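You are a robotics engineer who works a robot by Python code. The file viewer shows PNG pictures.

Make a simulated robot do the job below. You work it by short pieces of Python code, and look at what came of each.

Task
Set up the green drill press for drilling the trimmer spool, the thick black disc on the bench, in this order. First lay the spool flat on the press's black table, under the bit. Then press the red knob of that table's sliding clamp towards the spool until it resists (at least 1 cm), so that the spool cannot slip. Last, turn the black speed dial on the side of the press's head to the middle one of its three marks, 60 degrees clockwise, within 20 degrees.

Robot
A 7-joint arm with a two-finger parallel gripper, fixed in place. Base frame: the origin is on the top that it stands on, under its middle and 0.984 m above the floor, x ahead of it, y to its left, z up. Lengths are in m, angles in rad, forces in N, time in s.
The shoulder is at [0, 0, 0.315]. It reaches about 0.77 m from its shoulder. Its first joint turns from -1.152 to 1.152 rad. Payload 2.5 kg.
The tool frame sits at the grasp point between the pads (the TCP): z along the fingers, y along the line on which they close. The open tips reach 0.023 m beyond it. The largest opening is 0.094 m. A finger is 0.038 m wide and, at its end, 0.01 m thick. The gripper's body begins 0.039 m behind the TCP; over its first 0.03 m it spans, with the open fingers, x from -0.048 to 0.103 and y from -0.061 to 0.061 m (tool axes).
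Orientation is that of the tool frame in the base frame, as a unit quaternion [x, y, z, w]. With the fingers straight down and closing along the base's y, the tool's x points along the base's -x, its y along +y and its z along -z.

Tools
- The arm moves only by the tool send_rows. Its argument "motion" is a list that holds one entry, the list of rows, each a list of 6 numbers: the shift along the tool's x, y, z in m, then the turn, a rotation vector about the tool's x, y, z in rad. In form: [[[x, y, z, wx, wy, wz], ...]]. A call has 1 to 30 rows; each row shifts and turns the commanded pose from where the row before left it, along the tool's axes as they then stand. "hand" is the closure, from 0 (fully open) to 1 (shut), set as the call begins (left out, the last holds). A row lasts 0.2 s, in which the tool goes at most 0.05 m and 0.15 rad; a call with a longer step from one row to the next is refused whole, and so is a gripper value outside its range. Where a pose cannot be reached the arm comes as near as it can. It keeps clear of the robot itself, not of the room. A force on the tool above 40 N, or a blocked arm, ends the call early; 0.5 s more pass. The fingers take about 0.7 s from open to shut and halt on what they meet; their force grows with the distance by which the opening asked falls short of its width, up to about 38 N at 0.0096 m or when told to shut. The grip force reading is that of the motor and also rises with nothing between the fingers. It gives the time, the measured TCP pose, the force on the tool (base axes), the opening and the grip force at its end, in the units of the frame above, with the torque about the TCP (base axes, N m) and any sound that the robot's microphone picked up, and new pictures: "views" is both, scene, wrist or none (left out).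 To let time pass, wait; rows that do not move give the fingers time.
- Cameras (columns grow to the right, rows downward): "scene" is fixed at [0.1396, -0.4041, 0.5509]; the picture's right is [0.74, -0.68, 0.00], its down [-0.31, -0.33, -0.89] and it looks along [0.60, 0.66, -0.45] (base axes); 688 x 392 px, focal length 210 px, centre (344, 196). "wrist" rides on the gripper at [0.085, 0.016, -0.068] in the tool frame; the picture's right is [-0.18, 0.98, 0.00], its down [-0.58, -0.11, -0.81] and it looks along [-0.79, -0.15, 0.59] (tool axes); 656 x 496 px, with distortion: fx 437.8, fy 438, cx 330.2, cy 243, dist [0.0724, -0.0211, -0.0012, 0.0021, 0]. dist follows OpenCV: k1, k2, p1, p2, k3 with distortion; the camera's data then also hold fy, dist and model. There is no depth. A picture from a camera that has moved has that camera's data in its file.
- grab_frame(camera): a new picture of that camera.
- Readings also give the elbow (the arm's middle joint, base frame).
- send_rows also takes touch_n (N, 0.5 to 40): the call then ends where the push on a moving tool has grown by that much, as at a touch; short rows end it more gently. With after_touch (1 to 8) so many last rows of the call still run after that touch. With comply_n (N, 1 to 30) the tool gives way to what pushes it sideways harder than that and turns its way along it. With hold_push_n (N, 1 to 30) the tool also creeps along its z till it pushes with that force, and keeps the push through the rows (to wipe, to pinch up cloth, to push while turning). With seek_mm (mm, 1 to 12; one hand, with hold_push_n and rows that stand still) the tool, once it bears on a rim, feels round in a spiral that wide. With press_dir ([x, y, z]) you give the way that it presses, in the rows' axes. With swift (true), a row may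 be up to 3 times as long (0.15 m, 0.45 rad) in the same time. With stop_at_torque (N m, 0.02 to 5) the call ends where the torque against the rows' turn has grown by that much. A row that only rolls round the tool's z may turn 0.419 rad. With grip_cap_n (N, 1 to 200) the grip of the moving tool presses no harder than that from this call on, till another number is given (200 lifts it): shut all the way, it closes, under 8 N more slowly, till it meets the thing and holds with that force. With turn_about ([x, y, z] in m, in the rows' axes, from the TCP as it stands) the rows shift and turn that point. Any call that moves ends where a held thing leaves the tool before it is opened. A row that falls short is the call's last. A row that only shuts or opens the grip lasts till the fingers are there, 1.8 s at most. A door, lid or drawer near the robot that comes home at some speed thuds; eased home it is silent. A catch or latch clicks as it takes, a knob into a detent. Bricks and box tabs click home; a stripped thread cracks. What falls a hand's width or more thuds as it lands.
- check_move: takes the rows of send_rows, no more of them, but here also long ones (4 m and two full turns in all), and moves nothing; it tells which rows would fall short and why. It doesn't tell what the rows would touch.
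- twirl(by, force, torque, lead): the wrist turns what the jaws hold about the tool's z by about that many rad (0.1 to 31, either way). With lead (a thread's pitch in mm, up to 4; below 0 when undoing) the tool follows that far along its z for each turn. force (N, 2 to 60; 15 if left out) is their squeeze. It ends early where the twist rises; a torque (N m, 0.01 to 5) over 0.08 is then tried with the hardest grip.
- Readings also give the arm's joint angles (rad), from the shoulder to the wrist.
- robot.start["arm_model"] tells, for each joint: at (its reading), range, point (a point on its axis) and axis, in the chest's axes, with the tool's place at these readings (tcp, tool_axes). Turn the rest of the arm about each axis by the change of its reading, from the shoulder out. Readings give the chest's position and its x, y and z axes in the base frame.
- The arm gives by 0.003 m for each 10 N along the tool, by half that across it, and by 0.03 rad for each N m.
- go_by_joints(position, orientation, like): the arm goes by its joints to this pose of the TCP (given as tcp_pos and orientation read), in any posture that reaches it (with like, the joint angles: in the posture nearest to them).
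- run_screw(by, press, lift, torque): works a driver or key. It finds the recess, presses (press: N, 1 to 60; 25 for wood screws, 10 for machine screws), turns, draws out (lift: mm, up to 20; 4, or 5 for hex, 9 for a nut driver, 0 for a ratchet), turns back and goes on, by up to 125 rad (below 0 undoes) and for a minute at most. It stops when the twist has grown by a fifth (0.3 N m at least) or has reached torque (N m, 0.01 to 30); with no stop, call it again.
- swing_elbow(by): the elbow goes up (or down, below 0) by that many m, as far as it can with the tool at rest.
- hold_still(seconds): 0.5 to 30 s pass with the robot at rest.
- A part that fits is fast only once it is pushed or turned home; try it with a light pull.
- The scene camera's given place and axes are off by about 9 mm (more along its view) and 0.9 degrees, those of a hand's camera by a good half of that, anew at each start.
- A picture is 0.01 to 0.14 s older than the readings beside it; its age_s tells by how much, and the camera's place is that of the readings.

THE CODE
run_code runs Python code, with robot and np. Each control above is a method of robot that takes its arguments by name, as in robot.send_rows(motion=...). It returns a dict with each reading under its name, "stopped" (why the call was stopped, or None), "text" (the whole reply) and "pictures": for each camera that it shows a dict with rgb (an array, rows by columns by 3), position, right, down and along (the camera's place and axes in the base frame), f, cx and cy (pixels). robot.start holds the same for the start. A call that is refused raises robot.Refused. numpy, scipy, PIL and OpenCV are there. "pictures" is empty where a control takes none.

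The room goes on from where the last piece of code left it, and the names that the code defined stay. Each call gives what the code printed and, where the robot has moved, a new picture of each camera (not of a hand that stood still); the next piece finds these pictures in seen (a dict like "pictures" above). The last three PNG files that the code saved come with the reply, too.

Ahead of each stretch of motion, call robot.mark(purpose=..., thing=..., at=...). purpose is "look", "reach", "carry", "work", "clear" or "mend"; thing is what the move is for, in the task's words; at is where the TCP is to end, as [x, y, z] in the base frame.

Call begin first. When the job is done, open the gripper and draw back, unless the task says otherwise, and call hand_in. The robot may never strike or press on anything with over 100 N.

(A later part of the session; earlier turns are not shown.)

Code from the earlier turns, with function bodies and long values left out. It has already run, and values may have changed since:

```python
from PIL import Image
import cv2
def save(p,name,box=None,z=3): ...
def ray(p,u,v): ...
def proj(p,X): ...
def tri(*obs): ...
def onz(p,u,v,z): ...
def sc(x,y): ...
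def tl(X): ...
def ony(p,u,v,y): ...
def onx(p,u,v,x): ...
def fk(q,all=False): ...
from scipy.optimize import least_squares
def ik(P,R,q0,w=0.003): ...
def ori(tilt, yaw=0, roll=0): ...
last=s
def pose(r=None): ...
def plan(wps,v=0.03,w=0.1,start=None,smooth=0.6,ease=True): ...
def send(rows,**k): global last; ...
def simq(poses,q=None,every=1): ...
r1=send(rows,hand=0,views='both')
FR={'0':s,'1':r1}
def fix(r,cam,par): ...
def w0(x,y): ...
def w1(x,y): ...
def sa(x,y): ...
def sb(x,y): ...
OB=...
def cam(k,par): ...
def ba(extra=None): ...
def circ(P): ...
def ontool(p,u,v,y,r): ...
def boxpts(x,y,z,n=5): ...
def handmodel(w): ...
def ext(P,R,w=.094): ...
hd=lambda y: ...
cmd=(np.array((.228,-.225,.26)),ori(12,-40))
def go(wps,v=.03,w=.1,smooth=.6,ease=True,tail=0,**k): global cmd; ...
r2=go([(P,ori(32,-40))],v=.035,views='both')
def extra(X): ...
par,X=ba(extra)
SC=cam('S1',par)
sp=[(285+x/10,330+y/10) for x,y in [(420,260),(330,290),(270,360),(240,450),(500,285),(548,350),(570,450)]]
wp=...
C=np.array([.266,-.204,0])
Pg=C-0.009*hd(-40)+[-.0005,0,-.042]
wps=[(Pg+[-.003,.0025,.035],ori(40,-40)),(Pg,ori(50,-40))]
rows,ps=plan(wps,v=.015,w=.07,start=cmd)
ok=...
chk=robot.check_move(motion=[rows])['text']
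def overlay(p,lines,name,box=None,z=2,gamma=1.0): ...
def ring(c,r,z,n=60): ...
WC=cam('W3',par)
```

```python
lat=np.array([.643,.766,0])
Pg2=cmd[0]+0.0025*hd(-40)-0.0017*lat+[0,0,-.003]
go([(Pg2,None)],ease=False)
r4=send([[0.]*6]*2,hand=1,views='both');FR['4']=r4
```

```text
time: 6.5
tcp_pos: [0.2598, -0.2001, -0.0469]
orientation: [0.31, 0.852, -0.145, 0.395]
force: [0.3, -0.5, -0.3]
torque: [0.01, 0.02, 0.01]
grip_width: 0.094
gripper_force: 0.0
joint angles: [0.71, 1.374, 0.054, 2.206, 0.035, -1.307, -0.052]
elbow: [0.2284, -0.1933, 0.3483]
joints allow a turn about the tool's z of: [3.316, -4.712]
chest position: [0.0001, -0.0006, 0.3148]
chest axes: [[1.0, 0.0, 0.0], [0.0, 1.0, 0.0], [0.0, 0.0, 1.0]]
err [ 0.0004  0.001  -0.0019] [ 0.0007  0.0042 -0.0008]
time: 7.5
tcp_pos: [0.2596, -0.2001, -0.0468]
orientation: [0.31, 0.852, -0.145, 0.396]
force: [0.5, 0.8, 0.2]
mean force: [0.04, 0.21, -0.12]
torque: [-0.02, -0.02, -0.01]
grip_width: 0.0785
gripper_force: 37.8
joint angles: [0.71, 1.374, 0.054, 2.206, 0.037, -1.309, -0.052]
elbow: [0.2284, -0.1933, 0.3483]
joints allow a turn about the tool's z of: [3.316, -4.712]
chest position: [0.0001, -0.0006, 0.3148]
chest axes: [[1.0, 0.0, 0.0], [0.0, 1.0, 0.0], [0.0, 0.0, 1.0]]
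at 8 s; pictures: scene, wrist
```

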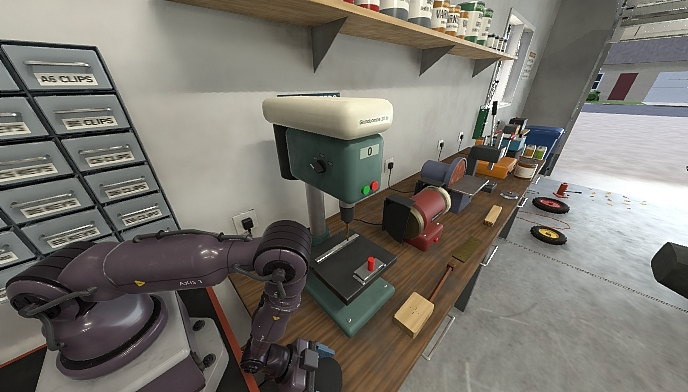

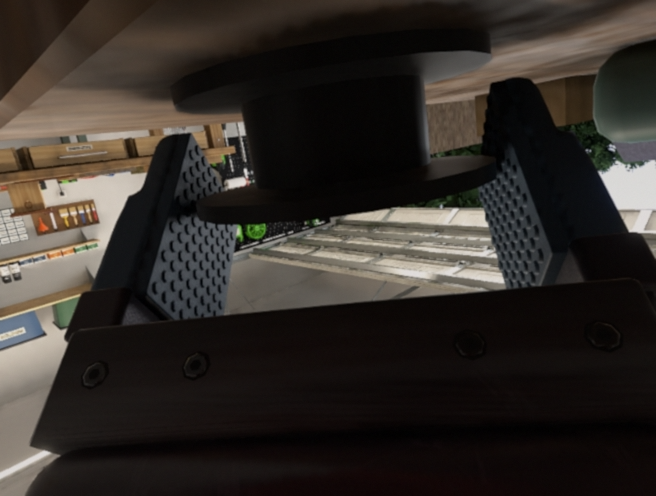

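```python
def wcam_at(P,R):
    t,R1=pose(r1);c=dict(cam('W1',par));M=R@R1.T
    c['position']=np.array(P)+M@(c['position']-t)
    for k in('right','down','along'):c[k]=M@c[k]
    return c
zt=X['tFR'][2]
cs={n:onz(SC,*sb(*a)[1:],zt) for n,a in [('BL',(133,555)),('FL',(562,942)),('BR',(580,292)),('FR',(1003,556)),('fenceL',(298,616)),('fenceR',(668,374))]};print(cs)
print('bit',onx(SC,*sb(564,412)[1:],.479),onx(SC,*sb(565,252)[1:],.479))
wps=[((.264,-.204,0.01),ori(50,-40)),((.285,-.215,.105),ori(50,-37)),((.322,-.183,.155),ori(50,-29)),((.378,-.085,.157),ori(50,-10))]
rows,ps=plan(wps,v=.032,start=cmd)
simq(ps,every=2)
print(robot.check_move(motion=[rows])['text'])
print(proj(wcam_at(*ps[-1]),[[.479,-.061,.141],[.479,-.061,.2],[.394,-.02,.088],[.48,-.152,.131],[.441,-.1245,.091]]))
```

```text
{'BL': array([0.3695, 0.0406, 0.0818]), 'FL': array([ 0.3733, -0.1688,  0.0818]), 'BR': array([0.588 , 0.0423, 0.0818]), 'FR': array([ 0.5853, -0.1673,  0.0818]), 'fenceL': array([ 0.3936, -0.0217,  0.0818]), 'fenceR': array([ 0.5748, -0.02  ,  0.0818])}
bit [ 0.479  -0.0607  0.1419] [ 0.479  -0.0613  0.2062]
[ 0.261 -0.202 -0.03 ] [ 0.71  1.32  0.06  2.25  0.04 -1.3  -0.05] 0.0
[ 0.269 -0.206  0.03 ] [ 0.72  1.08  0.07  2.39  0.04 -1.2  -0.06] 0.0
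[ 0.282 -0.212  0.089] [ 0.72  0.82  0.08  2.47  0.03 -1.02 -0.07] 0.0
[ 0.309 -0.194  0.137] [ 0.68  0.61  0.12  2.49  0.03 -0.83 -0.09] 0.0
[ 0.34  -0.151  0.156] [ 0.6   0.54  0.18  2.48  0.03 -0.75 -0.12] 0.0
[ 0.37  -0.098  0.157] [ 0.5   0.55  0.24  2.44  0.03 -0.71 -0.17] 0.0
[ 0.378 -0.085  0.157] [ 0.48  0.56  0.25  2.43  0.02 -0.7  -0.18] 0.0
every row is in reach
[[ 445.1239  134.8036]
 [ 455.0973  259.7241]
 [ 614.3003 -144.7006]
 [ 260.9225  141.0771]
 [ 262.0911   29.869 ]]
at 8 s; pictures: scene, wrist
```

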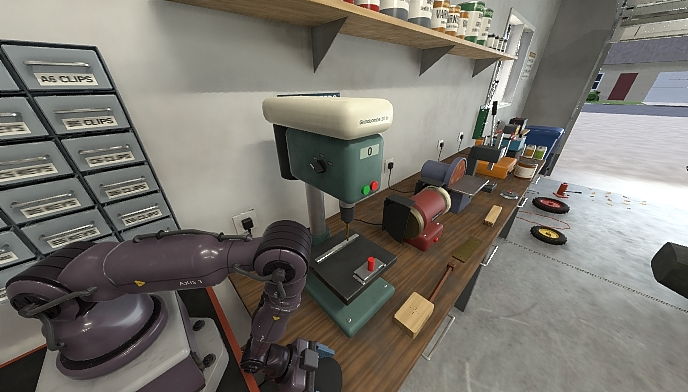

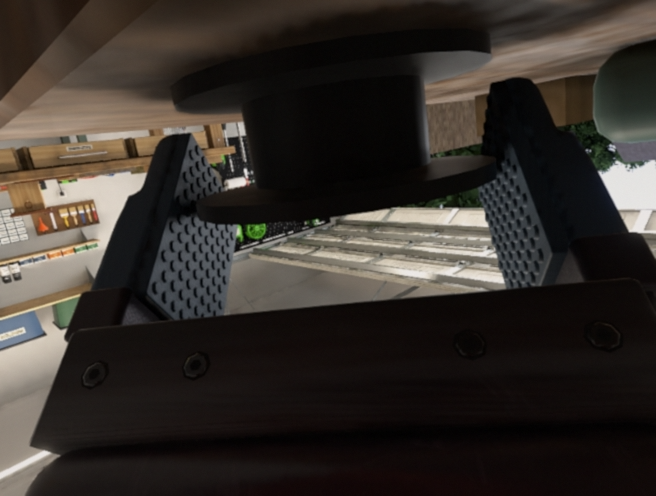

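```python
robot.mark(purpose='carry',thing='trimmer spool',at=[0.468,-0.066,0.121])
r5=go(wps,v=.032,views='both');FR['5']=r5
WC=cam('W5',par)
overlay(WC,[[[.479,-.061,.1419],[.479,-.061,.206],X['jawBL'],X['tFR'],X['railFL'],X['railFR'],cs['fenceR'],cs['BR']]],'a.png',(0,0,656,320),2,.7)
save(r5['pictures']['scene'],'b.png',(260,180,410,330),7)
```

```text
time: 10.5
tcp_pos: [0.3769, -0.0846, 0.1562]
orientation: [0.08, 0.903, -0.037, 0.421]
force: [-0.4, -0.5, -0.1]
torque: [0.04, 0.02, -0.01]
grip_width: 0.0785
gripper_force: 37.7
joint angles: [0.468, 0.559, 0.237, 2.429, 0.023, -0.702, -0.169]
elbow: [0.1653, -0.0754, 0.5563]
joints allow a turn about the tool's z of: [3.84, -5.061]
chest position: [0.0001, -0.0006, 0.3148]
chest axes: [[1.0, 0.0, 0.0], [0.0, 1.0, 0.0], [0.0, 0.0, 1.0]]
err [-0.0011  0.0004 -0.0008] [ 0.0006  0.0001 -0.0019]
at 10 s; pictures: scene, wrist, a.png, b.png
```

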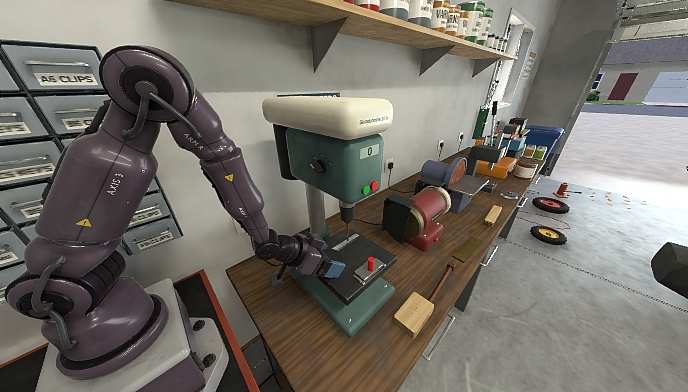

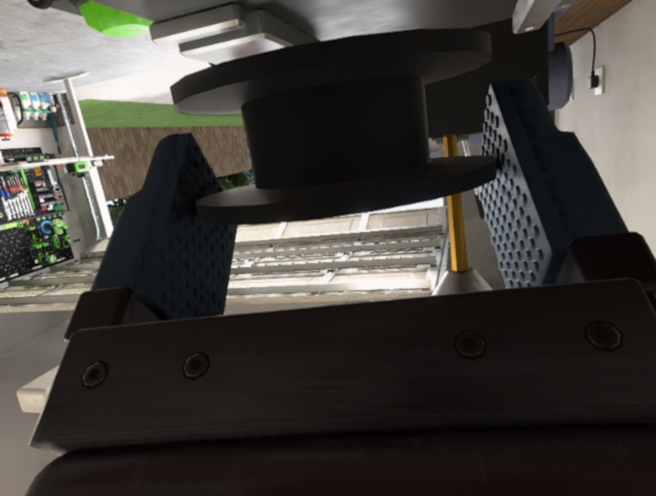

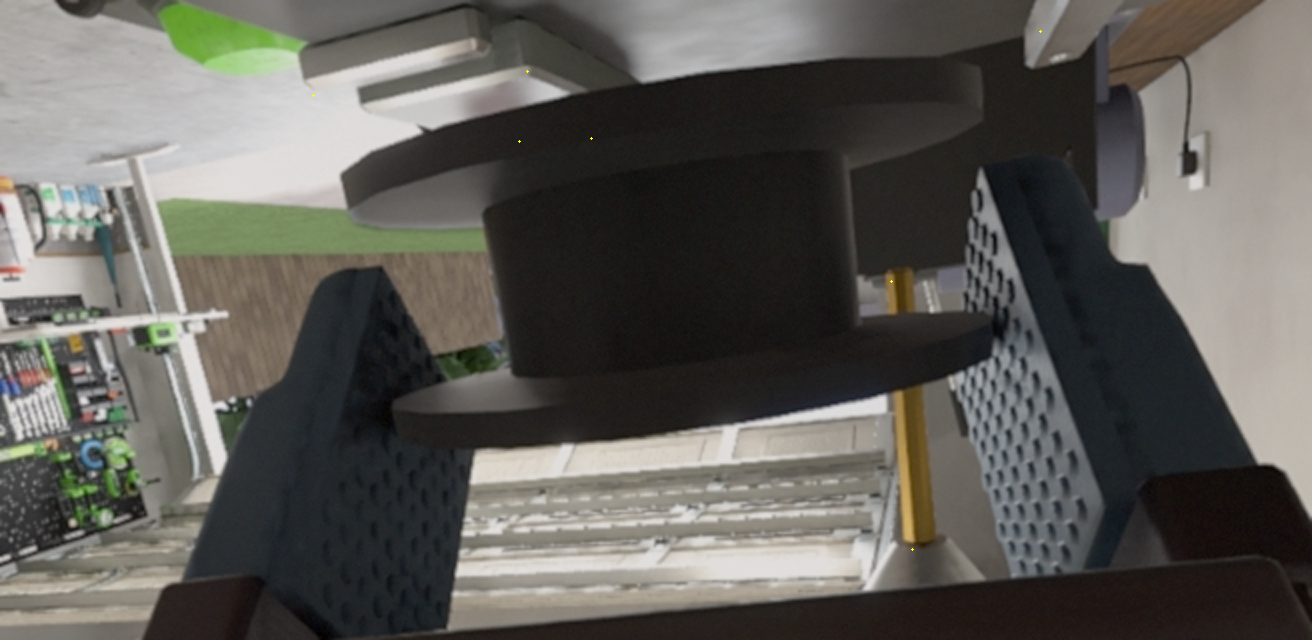

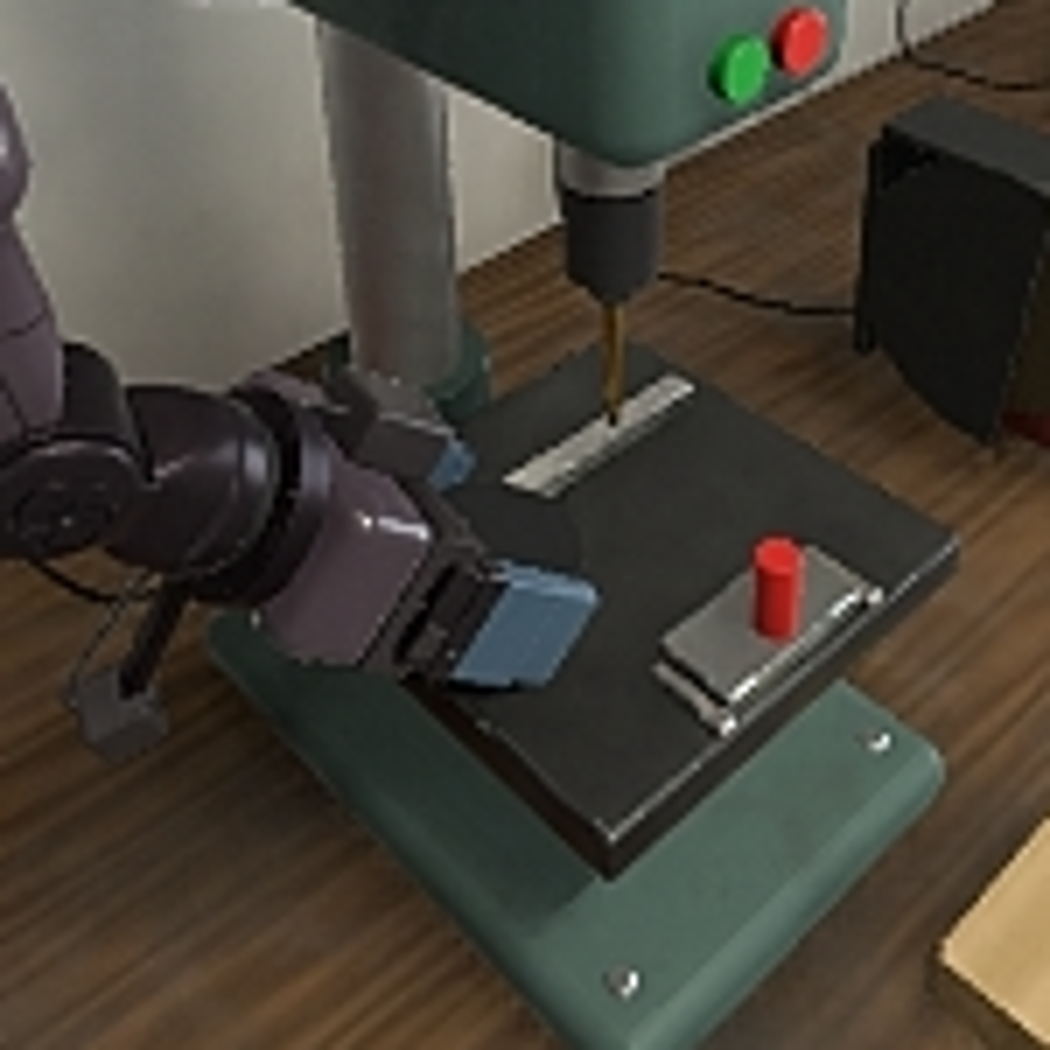

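```python
OB['jawBL'].append(('W5',528/2,72/2));OB['railFL'].append(('W5',312/2,85/2))
OB['tip']=[sb(564,412),('W5',899/2,268/2)];OB['bittop']=[sb(565,250),('W5',919/2,541/2)]
OB['fenceRtop']=[sb(668,361),('W5',1029/2,67/2)]
par,X=ba(extra);SC=cam('S1',par);WC=cam('W5',par)
for n in('tip','bittop','jawBL','railFL','railFR','tFR','knob','fenceRtop','bbot','T_b3'):print(n,X[n])
print('jaw base',onx(WC,520/2,18/2,X['jawBL'][0]),'rail base',onx(WC,470/2,5/2,X['railFL'][0]-.003),'fence base',onx(WC,1026/2,30/2,X['fenceRtop'][0]))
zt=.081
print({n:onz(SC,*sb(*a)[1:],zt) for n,a in [('BL',(133,555)),('FL',(562,942)),('BR',(580,292)),('FR',(1003,556)),('fenceL',(298,616)),('fenceR',(668,374))]})
# spool in the hand
t,R=pose(r5)
def fitspool(x):
    c=t+x[0]*hd(-10)+x[1]*hd(80)
    top=proj(WC,ring(c,.04,t[2]+x[2],720));bot=proj(WC,ring(c,.04,t[2]+x[3],720))
    return [np.linalg.norm(top-np.array(a)/2,axis=1).min() for a in[(398,436),(450,448),(600,441),(750,418),(900,386),(992,353)]]+[np.linalg.norm(bot-np.array(a)/2,axis=1).min() for a in[(341,180),(400,142),(550,100),(700,73),(850,59),(950,58),(980,70)]]
r=least_squares(fitspool,[.01,0,-.008,-.04]);print(r.x,r.fun)
save(r5['pictures']['wrist'],'a.png',(480,0,600,60),8)
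```

```text
rms 0.45901431851686914 max 2.2938732917866864 par [-0.0043 -0.0121 -0.002  -0.0011  0.0143 -0.0133  0.0058 -0.0015 -0.0041
 -0.0027 -0.0017  0.002 ]
tip [ 0.4811 -0.0595  0.139 ]
bittop [ 0.4813 -0.0597  0.2043]
jawBL [ 0.4411 -0.1246  0.0911]
railFL [ 0.4346 -0.1688  0.0863]
railFR [ 0.5277 -0.1673  0.0863]
tFR [ 0.588  -0.167   0.0807]
knob [ 0.4803 -0.1518  0.1306]
fenceRtop [ 0.5717 -0.0238  0.0908]
bbot [ 0.507  -0.2987 -0.0845]
T_b3 [-0.0464 -0.0136 -0.045 ]
jaw base [ 0.4411 -0.1243  0.0818] rail base [ 0.4316 -0.1297  0.0805] fence base [ 0.5717 -0.0244  0.0809]
{'BL': array([0.3699, 0.0404, 0.081 ]), 'FL': array([ 0.3736, -0.169 ,  0.081 ]), 'BR': array([0.5885, 0.0419, 0.081 ]), 'FR': array([ 0.5857, -0.1677,  0.081 ]), 'fenceL': array([ 0.394 , -0.0219,  0.081 ]), 'fenceR': array([ 0.5753, -0.0204,  0.081 ])}
[ 0.0098  0.0012 -0.0087 -0.0398] [0.1182 0.8749 0.7256 0.8126 1.1681 0.7727 0.5357 1.1433 0.5662 0.8656
 0.7795 0.9428 0.7422]
at 10 s; pictures: a.png
```

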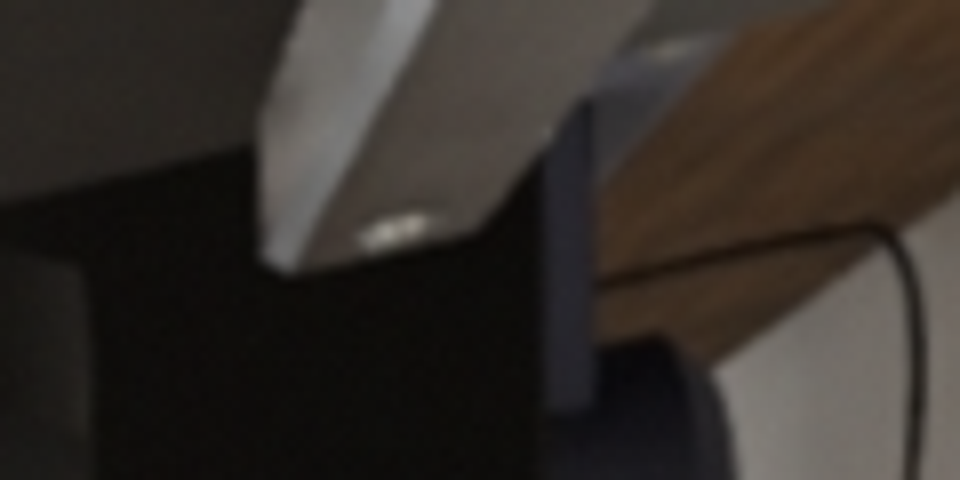

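```python
wps=[((.412,-.074,.137),ori(50,-4)),((.466,-.069,.134),ori(50,0)),((.470,-.069,.127),ori(50,0))]
rows,ps=plan(wps,v=.016,start=cmd,smooth=.4)
simq(ps)
chk=robot.check_move(motion=[rows])['text'];print(chk)
if 'every row' in chk:
    r6=go(wps,v=.016,smooth=.4,views='both');FR['6']=r6
    if not r6['stopped'] and np.linalg.norm(r6['force'])<2.5:
        r7=go([((.470,-.069,.119),None)],v=.0015,ease=False,touch_n=2,views='both');FR['7']=r7
    save(last['pictures']['scene'],'b.png',(260,180,410,330),7)
```

```text
[ 0.384 -0.083  0.153] [ 0.47  0.58  0.24  2.41  0.   -0.69 -0.17] 0.0
[ 0.396 -0.079  0.146] [ 0.46  0.62  0.25  2.36 -0.03 -0.68 -0.18] 0.0
[ 0.409 -0.075  0.139] [ 0.46  0.66  0.25  2.31 -0.06 -0.67 -0.19] 0.0
[ 0.423 -0.073  0.136] [ 0.46  0.69  0.26  2.26 -0.08 -0.64 -0.19] 0.0
[ 0.437 -0.072  0.136] [ 0.45  0.71  0.26  2.2  -0.09 -0.6  -0.19] 0.0
[ 0.452 -0.07   0.135] [ 0.45  0.73  0.27  2.14 -0.11 -0.56 -0.19] 0.0
[ 0.465 -0.069  0.132] [ 0.44  0.76  0.27  2.09 -0.12 -0.53 -0.19] 0.0
[ 0.47  -0.069  0.127] [ 0.44  0.78  0.27  2.07 -0.12 -0.53 -0.2 ] 0.0
every row is in reach
time: 12.4
tcp_pos: [0.4681, -0.0713, 0.1246]
orientation: [0.001, 0.907, -0.001, 0.421]
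force: [0.1, 0.3, -1.0]
torque: [0.02, -0.04, 0.01]
grip_width: 0.0785
gripper_force: 38.5
joint angles: [0.452, 0.791, 0.283, 2.061, -0.112, -0.527, -0.216]
elbow: [0.21, -0.0939, 0.5065]
joints allow a turn about the tool's z of: [4.538, -5.061]
chest position: [0.0001, -0.0006, 0.3148]
chest axes: [[1.0, 0.0, 0.0], [0.0, 1.0, 0.0], [0.0, 0.0, 1.0]]
err [-0.0019 -0.0023 -0.0024] [-0.001   0.0035 -0.0027]
time: 14.0
tcp_pos: [0.4702, -0.0676, 0.121]
orientation: [0.001, 0.907, 0.0, 0.421]
force: [0.4, -0.5, -0.2]
torque: [0.05, 0.04, -0.01]
grip_width: 0.0785
gripper_force: 37.7
joint angles: [0.445, 0.803, 0.279, 2.056, -0.106, -0.536, -0.218]
elbow: [0.2147, -0.0922, 0.5035]
joints allow a turn about the tool's z of: [4.538, -4.887]
chest position: [0.0001, -0.0006, 0.3148]
chest axes: [[1.0, 0.0, 0.0], [0.0, 1.0, 0.0], [0.0, 0.0, 1.0]]
stopped in row 5: the force on the tool changed by as much as was asked; the commanded pose now lies on the row's line, as far along as the tool got
err [0.0002 0.0014 0.002 ] [ 0.0008  0.0035 -0.0018]
at 14 s; pictures: scene, wrist, b.png
```

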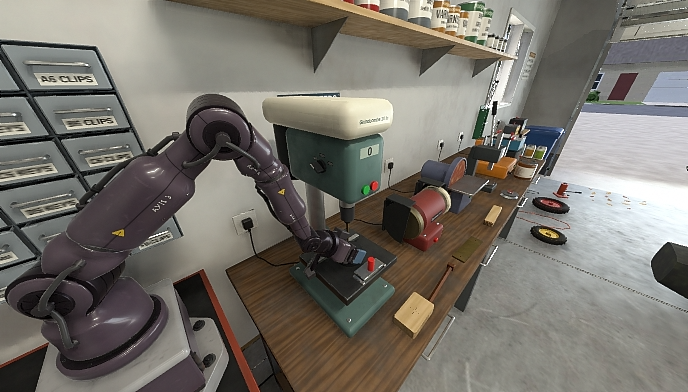

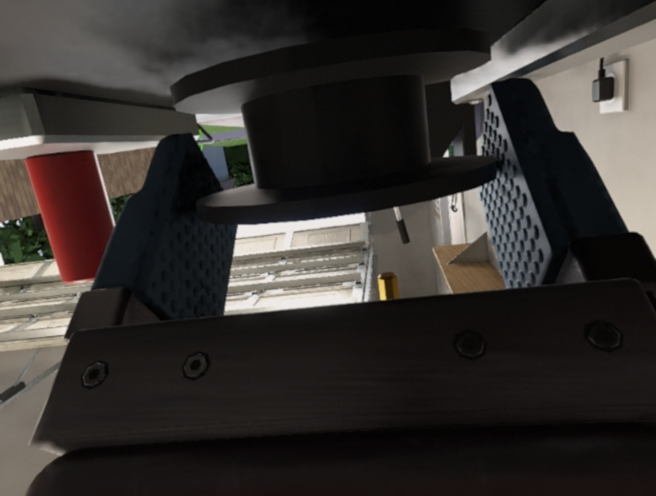

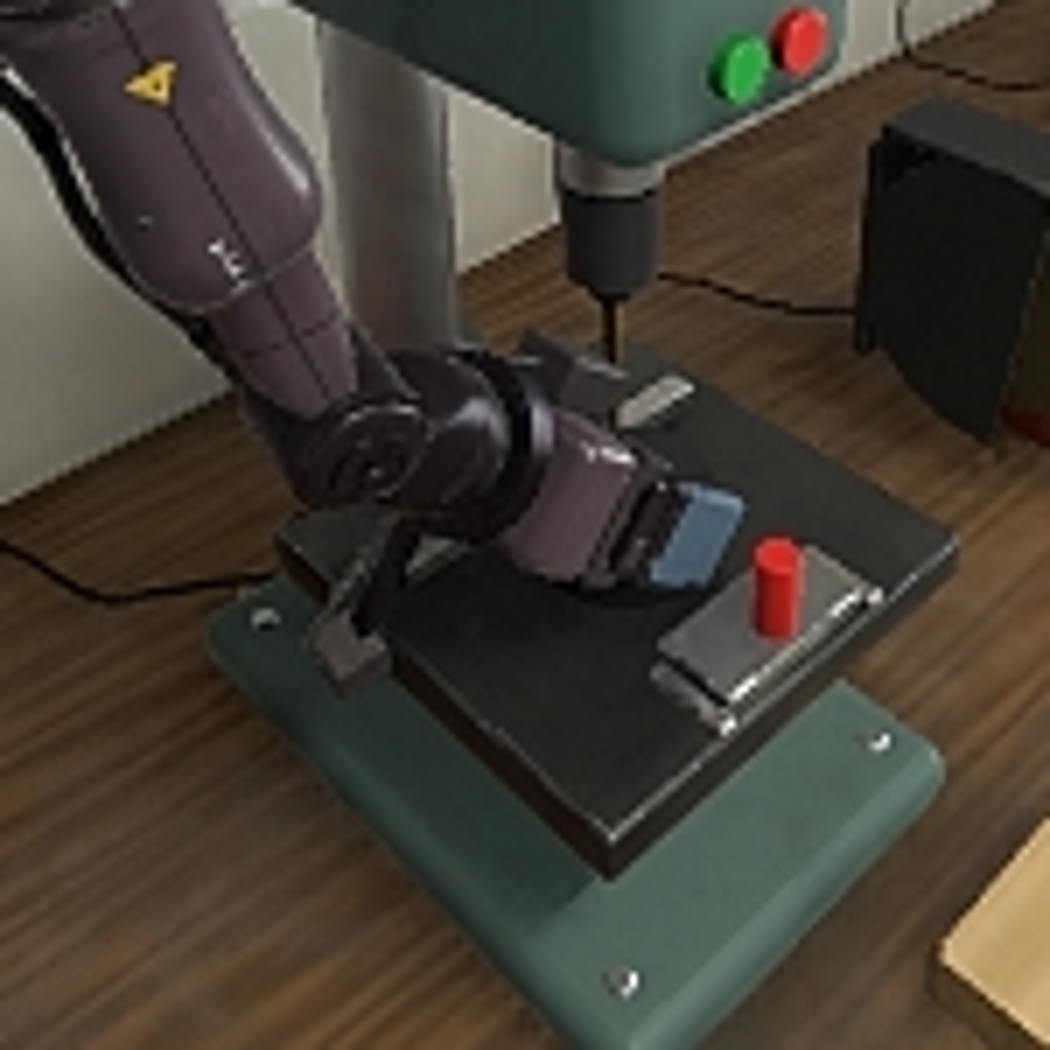

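```python
Pb=np.array([.428,-.070,.158])
robot.mark(purpose='clear',thing='trimmer spool',at=Pb.tolist())
rows,ps=plan([(Pb,ori(48,0))],v=.02,start=cmd)
r8=send([[0.]*6]*2+rows,hand=0,views='both');FR['8']=r8
cmd=pose() if r8['stopped'] else ps[-1]
WC=cam('W8',par)
overlay(WC,[ring((.480,-.0665),.04,.112),ring((.4803,-.1518),.009,.1306,20),ring((.4803,-.1518),.009,.091,20),[X['tip']]],'a.png',(0,0,656,320),2,.7)
```

```text
time: 15.9
tcp_pos: [0.4261, -0.0712, 0.1602]
orientation: [0.0, 0.912, -0.001, 0.41]
force: [0.3, -0.2, -0.6]
torque: [-0.01, 0.01, -0.02]
grip_width: 0.0938
gripper_force: 0.1
joint angles: [0.52, 0.609, 0.312, 2.241, -0.148, -0.499, -0.176]
elbow: [0.1715, -0.0922, 0.546]
joints allow a turn about the tool's z of: [4.189, -5.061]
chest position: [0.0001, -0.0006, 0.3148]
chest axes: [[1.0, 0.0, 0.0], [0.0, 1.0, 0.0], [0.0, 0.0, 1.0]]
at 16 s; pictures: scene, wrist, a.png
```

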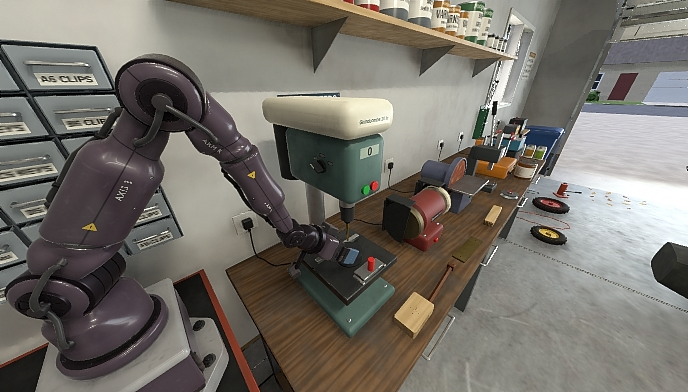

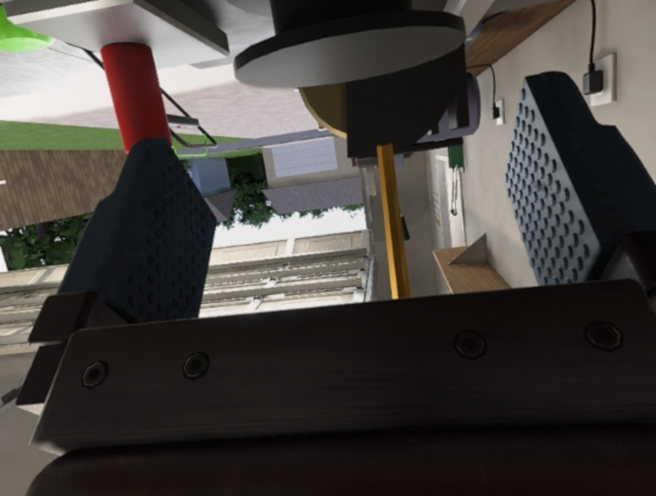

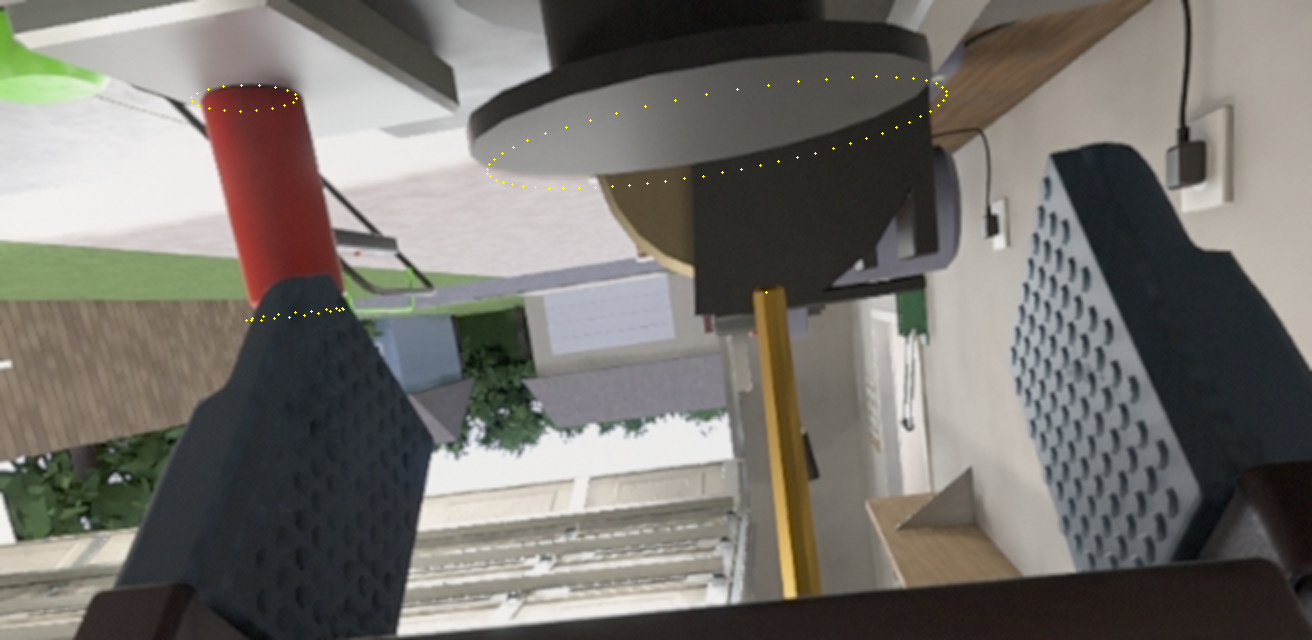

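```python
Pk=np.array([.483,-.184,.126])
wps=[((.428,-.145,.160),ori(45,0)),((.450,-.186,.148),ori(43,0)),(Pk,ori(42,0))]
rows,ps=plan(wps,v=.022,start=cmd,smooth=.5)
def knobdist(p,R,w,ky=-.151):
    W=p+np.concatenate(list(handmodel(w).values()))@R.T
    return np.hypot(np.maximum(np.hypot(W[:,0]-.481,W[:,1]-ky)-.009,0),np.maximum(W[:,2]-.131,0)).min()
ds=[knobdist(p,R,max(0,.094*(1-max(0,i-1)/3.5))) for i,(p,R) in enumerate(ps)];print(np.round(ds,3))
simq(ps,every=2)
chk=robot.check_move(motion=[rows])['text'];print(chk)
if 'every row' in chk and min(ds)>.005:
    robot.mark(purpose='reach',thing='red knob of the sliding clamp',at=Pk.tolist())
    r9=go(wps,v=.022,smooth=.5,hand=1,views='both');FR['9']=r9
    save(last['pictures']['scene'],'b.png',(260,180,410,330),7)
```

```text
[0.03  0.028 0.028 0.028 0.02  0.014 0.014 0.01  0.009]
[ 0.428 -0.08   0.158] [ 0.54  0.62  0.32  2.22 -0.18 -0.47 -0.17] 0.0
[ 0.428 -0.121  0.159] [ 0.71  0.64  0.38  2.17 -0.34 -0.38 -0.12] 0.0
[ 0.436 -0.159  0.156] [ 0.85  0.7   0.45  2.06 -0.47 -0.26 -0.09] 0.0
[ 0.458 -0.184  0.143] [ 0.89  0.8   0.48  1.91 -0.53 -0.16 -0.1 ] 0.0
[ 0.483 -0.184  0.126] [ 0.81  0.88  0.45  1.8  -0.51 -0.13 -0.1 ] 0.0
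every row is in reach
time: 18.2
tcp_pos: [0.4845, -0.187, 0.1269]
orientation: [-0.001, 0.933, -0.001, 0.36]
force: [0.8, 0.6, 1.1]
torque: [0.0, -0.01, 0.01]
grip_width: 0.0
gripper_force: 19.5
joint angles: [0.82, 0.881, 0.45, 1.792, -0.562, -0.122, -0.058]
elbow: [0.1798, -0.1715, 0.4849]
joints allow a turn about the tool's z of: [4.887, -4.887]
chest position: [0.0001, -0.0006, 0.3148]
chest axes: [[1.0, 0.0, 0.0], [0.0, 1.0, 0.0], [0.0, 0.0, 1.0]]
err [ 0.0015 -0.003   0.0009] [-0.0026 -0.0035  0.0012]
at 18 s; pictures: scene, wrist, b.png
```

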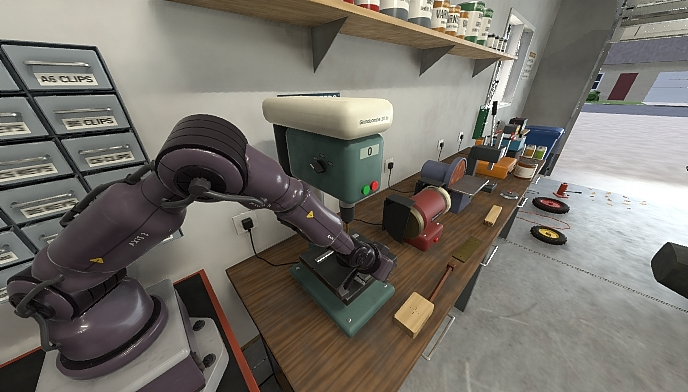

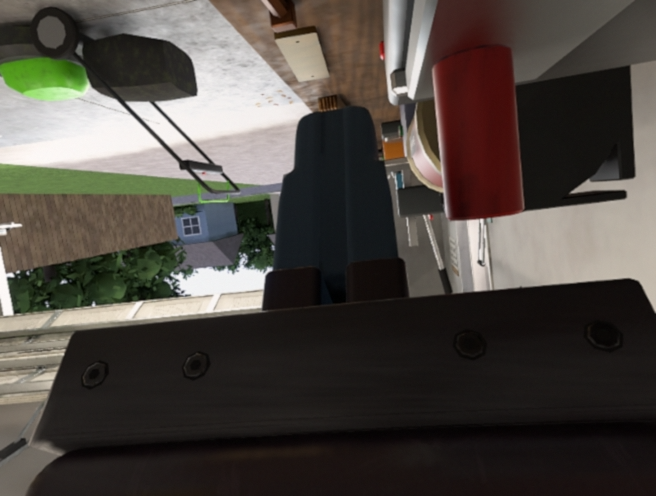

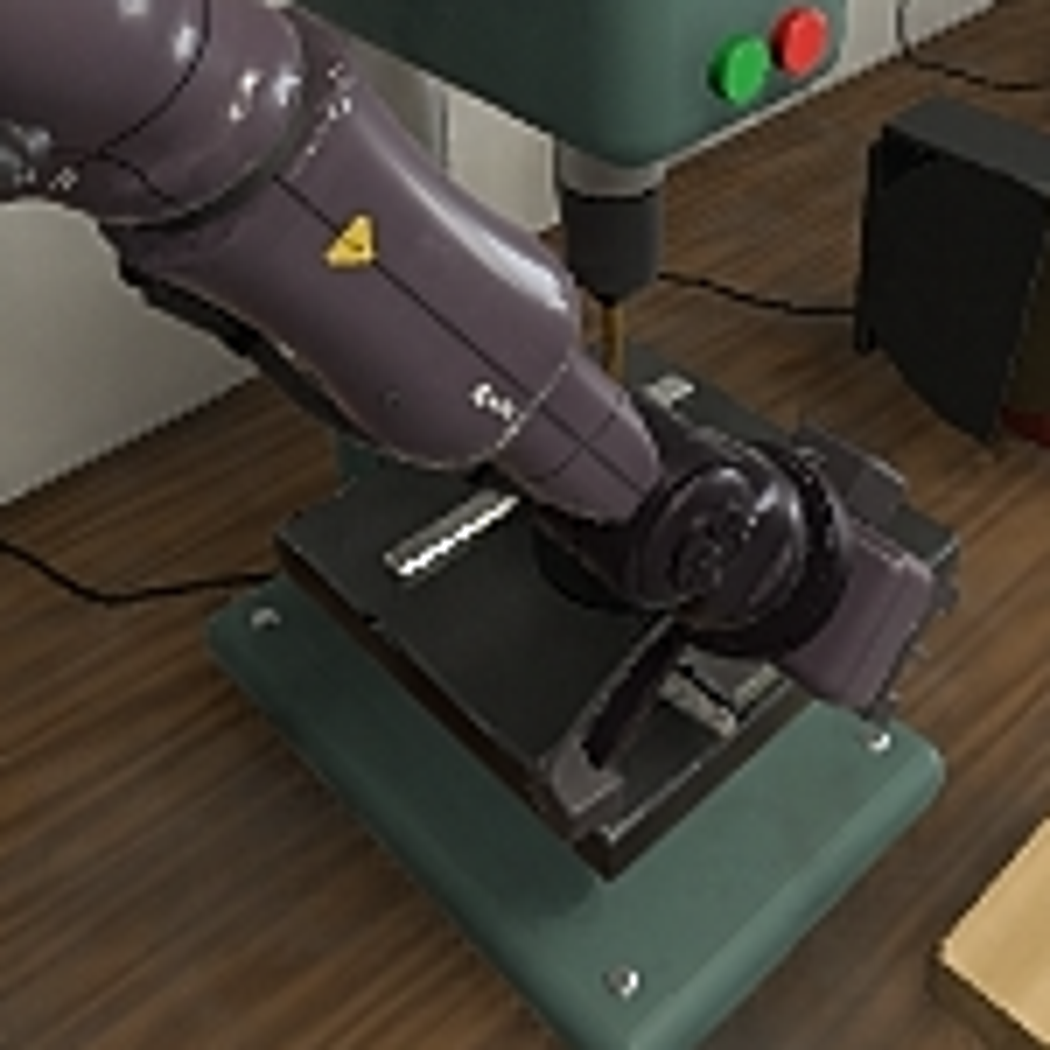

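```python
robot.mark(purpose='work',thing='red knob of the sliding clamp',at=[.483,-.153,.126])
rows=[[0,.004,0,0,0,0]]*2+[[0,.003,0,0,0,0]]*5+[[0,.0015,0,0,0,0]]*14
r10=send(rows,touch_n=16,views='both');FR['10']=r10
cmd=pose()
save(last['pictures']['scene'],'b.png',(260,180,410,330),7)
```

```text
time: 22.9
tcp_pos: [0.4844, -0.1531, 0.1278]
orientation: [-0.001, 0.933, -0.003, 0.361]
force: [1.1, -4.3, -0.6]
torque: [-0.02, 0.0, -0.03]
grip_width: 0.0
gripper_force: 19.6
joint angles: [0.661, 0.829, 0.335, 1.855, -0.449, -0.201, -0.045]
elbow: [0.1929, -0.136, 0.5]
joints allow a turn about the tool's z of: [4.887, -4.887]
chest position: [0.0001, -0.0006, 0.3148]
chest axes: [[1.0, 0.0, 0.0], [0.0, 1.0, 0.0], [0.0, 0.0, 1.0]]
stopped in row 21: the force on the tool changed by as much as was asked; the commanded pose now lies on the row's line, as far along as the tool got
at 23 s; pictures: scene, wrist, b.png
```

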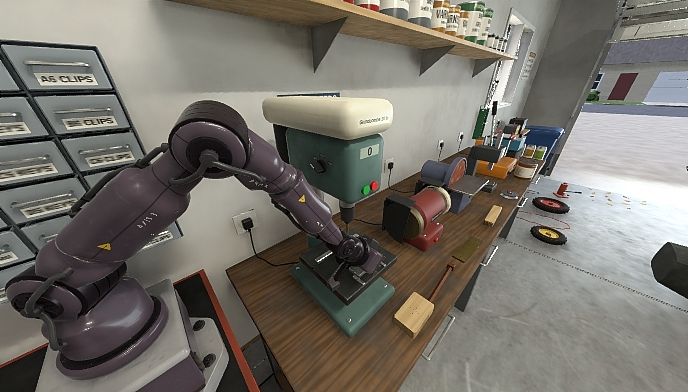

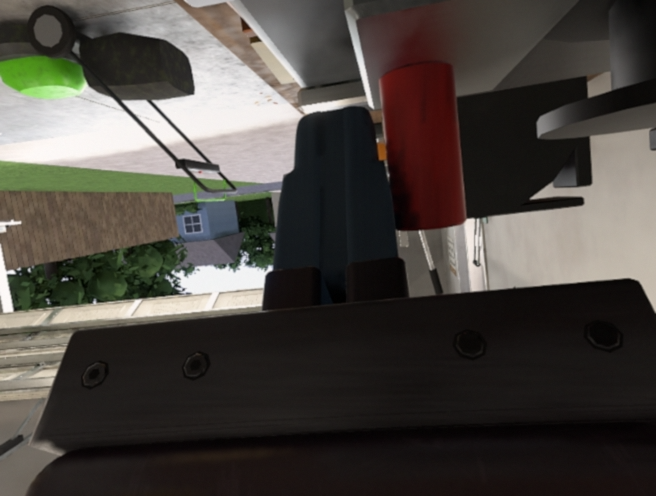

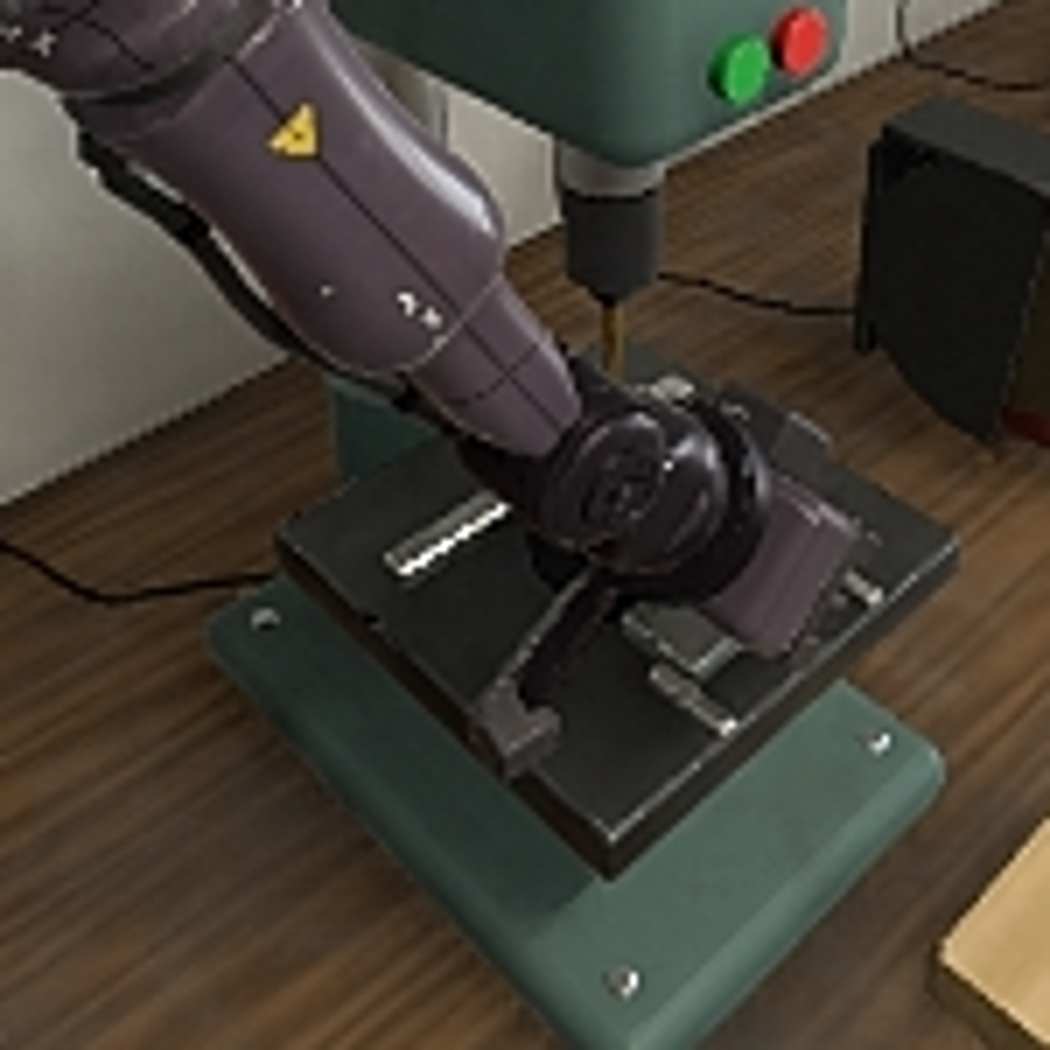

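```python
def s4(x,y):return(180+x/4,60+y/4)
f=onx(SC,*s4(758,364),.481);print('display',f,'btn',onx(SC,*s4(760,511),.481))
print('right sil',ony(SC,*s4(813,380),f[1]+.003),'cover',onx(SC,*s4(777,240),.481))
def s20(x,y):return(295+x/20,135+y/20)
for xs in(.416,.426):
    print('side',xs)
    for n,a in[('m0',(400,460)),('m1',(540,408)),('m2',(700,572)),('base top',(520,495)),('base r',(620,670))]:print(' ',n,onx(SC,*s20(*a),xs))
for xs in(.375,.385,.395):
    print('face',xs,[onx(SC,*s20(*a),xs) for a in[(305,583),(378,665),(460,765)]])
# average several still scene frames for a cleaner view
ims=[FR[k]['pictures']['scene']['rgb'].astype(float) for k in('1','2','3','4','5','6','7','8')]
avg=np.mean(ims,0)
save((255*(avg/255)**.55).astype(np.uint8),'a.png',(295,135,345,185),20)
save((255*(avg/255)**.8).astype(np.uint8),'b.png',(255,85,405,235),7)
```

```text
display [ 0.481  -0.1276  0.4253] btn [ 0.481  -0.1342  0.3399]
right sil [ 0.5358 -0.1246  0.4043] cover [ 0.481  -0.1361  0.4895]
side 0.416
  m0 [ 0.416  -0.0156  0.3995]
  m1 [ 0.416  -0.0436  0.4117]
  m2 [ 0.416  -0.071   0.3989]
  base top [ 0.416  -0.0389  0.4004]
  base r [ 0.416  -0.0558  0.3836]
side 0.426
  m0 [ 0.426  -0.0013  0.3941]
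  m1 [ 0.426  -0.0304  0.4068]
  m2 [ 0.426  -0.0587  0.3935]
  base top [ 0.426  -0.0254  0.3951]
  base r [ 0.426  -0.043   0.3777]
face 0.375 [array([ 0.375 , -0.055 ,  0.4036]), array([ 0.375 , -0.0673,  0.3976]), array([ 0.375 , -0.0807,  0.3901])]
face 0.385 [array([ 0.385 , -0.0399,  0.3976]), array([ 0.385 , -0.0528,  0.3913]), array([ 0.385 , -0.0667,  0.3835])]
face 0.395 [array([ 0.395 , -0.0249,  0.3915]), array([ 0.395 , -0.0382,  0.385 ]), array([ 0.395 , -0.0527,  0.3769])]
at 23 s; pictures: a.png, b.png
```

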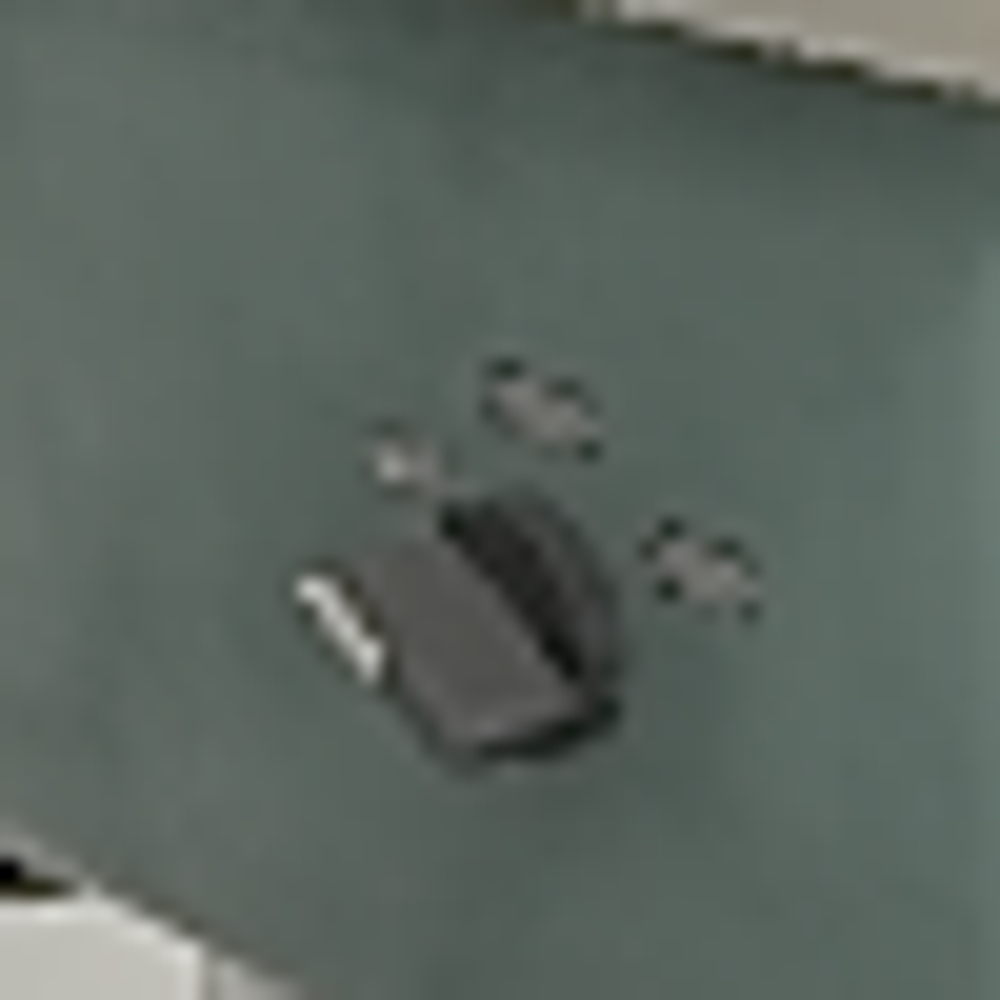

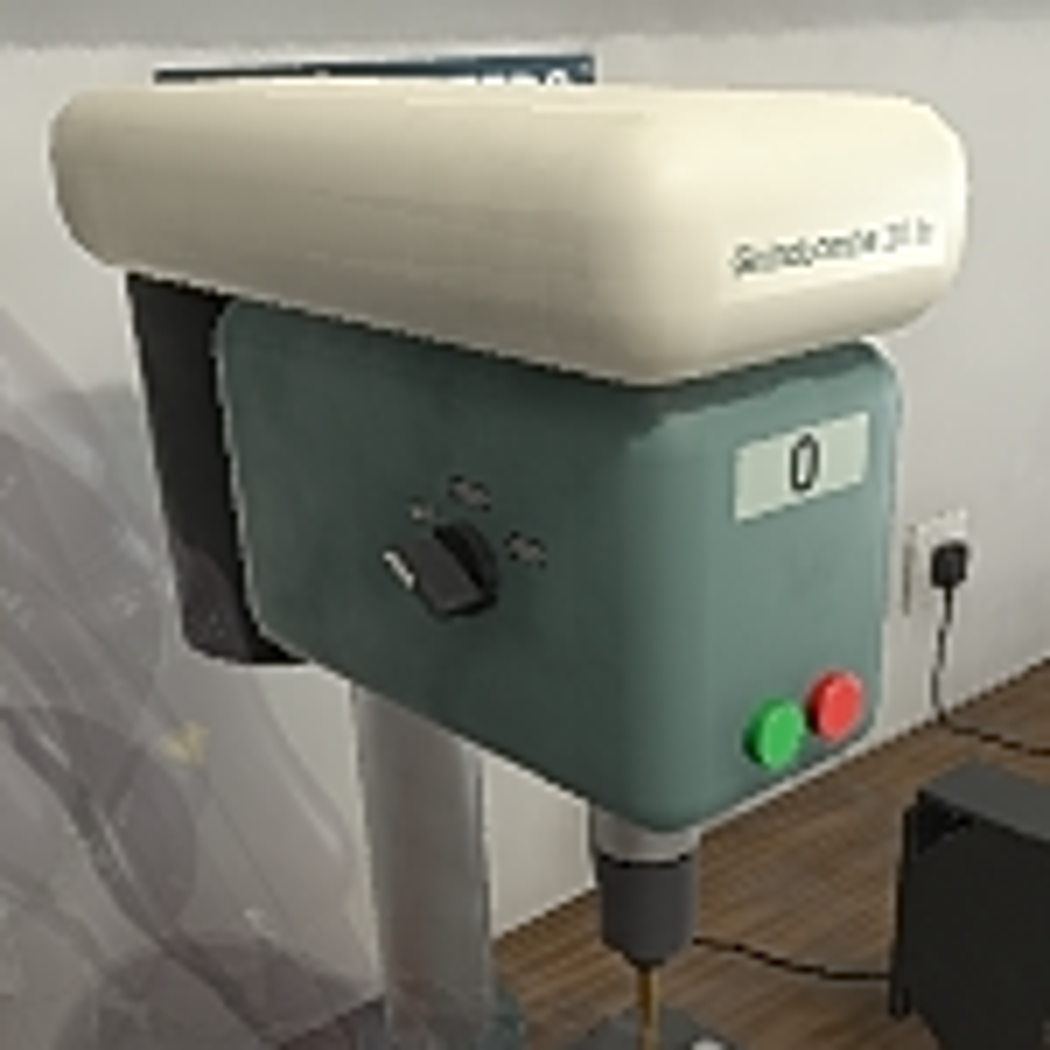

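```python
Pc=np.array([.420,-.158,.172])
robot.mark(purpose='clear',thing='red knob of the sliding clamp',at=Pc.tolist())
r11=go([((.481,-.162,.131),ori(42,0)),(Pc,ori(42,0))],v=.02,smooth=.15,views='both');FR['11']=r11
WC=cam('W11',par)
overlay(WC,[ring((.480,-.064),.04,.110),ring((.4803,-.131),.009,.129,20),ring((.4803,-.131),.009,.091,20),[X['tip']]],'a.png',(280,0,656,250),3,.7)
save(last['pictures']['scene'],'b.png',(260,180,410,330),7)
D=np.array([.389,-.036,.380]);u=np.array([0,np.sin(np.pi/3),.5])
wps=[((.385,-.135,.28),ori(72,0,-30)),(D-.04*u-[.003,0,0],ori(90,0,-60)),(D,None),(D,ori(90,0,0))]
rows,ps=plan(wps,v=.035,w=.13,start=cmd,smooth=.5)
simq(ps)
print(len(rows),robot.check_move(motion=[rows])['text'])
```

```text
time: 24.6
tcp_pos: [0.4195, -0.1595, 0.172]
orientation: [-0.001, 0.934, 0.002, 0.358]
force: [0.1, -0.5, -0.8]
torque: [0.02, 0.02, 0.0]
grip_width: 0.0
gripper_force: 20.1
joint angles: [0.923, 0.632, 0.511, 2.105, -0.559, -0.185, -0.016]
elbow: [0.1279, -0.1483, 0.5439]
joints allow a turn about the tool's z of: [3.84, -4.887]
chest position: [0.0001, -0.0006, 0.3148]
chest axes: [[1.0, 0.0, 0.0], [0.0, 1.0, 0.0], [0.0, 0.0, 1.0]]
err [-0.0005 -0.0015  0.    ] [0.003  0.001  0.0033]
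[ 0.417 -0.156  0.181] [ 0.89  0.59  0.47  2.15 -0.54 -0.26 -0.05] 0.0
[ 0.411 -0.152  0.2  ] [ 0.88  0.52  0.45  2.22 -0.53 -0.37 -0.12] 0.0
[ 0.405 -0.148  0.219] [ 0.88  0.46  0.43  2.28 -0.54 -0.49 -0.18] 0.0
[ 0.399 -0.144  0.237] [ 0.89  0.41  0.42  2.33 -0.56 -0.6  -0.24] 0.0
[ 0.393 -0.14   0.256] [ 0.91  0.36  0.42  2.38 -0.59 -0.7  -0.3 ] 0.0
[ 0.387 -0.135  0.274] [ 0.92  0.32  0.41  2.42 -0.62 -0.81 -0.36] 0.0
[ 0.385 -0.125  0.292] [ 0.9   0.28  0.41  2.46 -0.58 -0.88 -0.46] 0.0
[ 0.385 -0.112  0.308] [ 0.86  0.23  0.42  2.49 -0.51 -0.93 -0.59] 0.0
[ 0.386 -0.099  0.325] [ 0.83  0.19  0.43  2.51 -0.44 -0.98 -0.7 ] 0.0
[ 0.386 -0.085  0.342] [ 0.8   0.15  0.45  2.53 -0.39 -1.03 -0.82] 0.0
[ 0.386 -0.069  0.359] [ 0.76  0.12  0.47  2.54 -0.34 -1.08 -0.93] 0.0
[ 0.388 -0.046  0.374] [ 0.72  0.05  0.51  2.54 -0.24 -1.02 -0.94] 0.0
[ 0.389 -0.036  0.38 ] [ 0.7   0.02  0.53  2.54 -0.19 -0.99 -0.86] 0.0
[ 0.389 -0.036  0.38 ] [ 0.7   0.02  0.54  2.54 -0.19 -0.99 -0.73] 0.0
[ 0.389 -0.036  0.38 ] [ 0.7   0.02  0.54  2.54 -0.19 -0.99 -0.6 ] 0.0
[ 0.389 -0.036  0.38 ] [ 0.7   0.02  0.54  2.54 -0.19 -0.99 -0.48] 0.0
[ 0.389 -0.036  0.38 ] [ 0.7   0.02  0.54  2.54 -0.19 -0.99 -0.35] 0.0
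[ 0.389 -0.036  0.38 ] [ 0.7   0.02  0.54  2.54 -0.19 -0.99 -0.22] 0.0
[ 0.389 -0.036  0.38 ] [ 0.7   0.02  0.54  2.54 -0.19 -0.99 -0.09] 0.0
[ 0.389 -0.036  0.38 ] [ 0.7   0.02  0.55  2.54 -0.19 -0.99  0.03] 0.0
[ 0.389 -0.036  0.38 ] [ 0.7   0.02  0.55  2.54 -0.19 -0.99  0.1 ] 0.0
21 every row is in reach
at 25 s; pictures: scene, wrist, a.png, b.png
```

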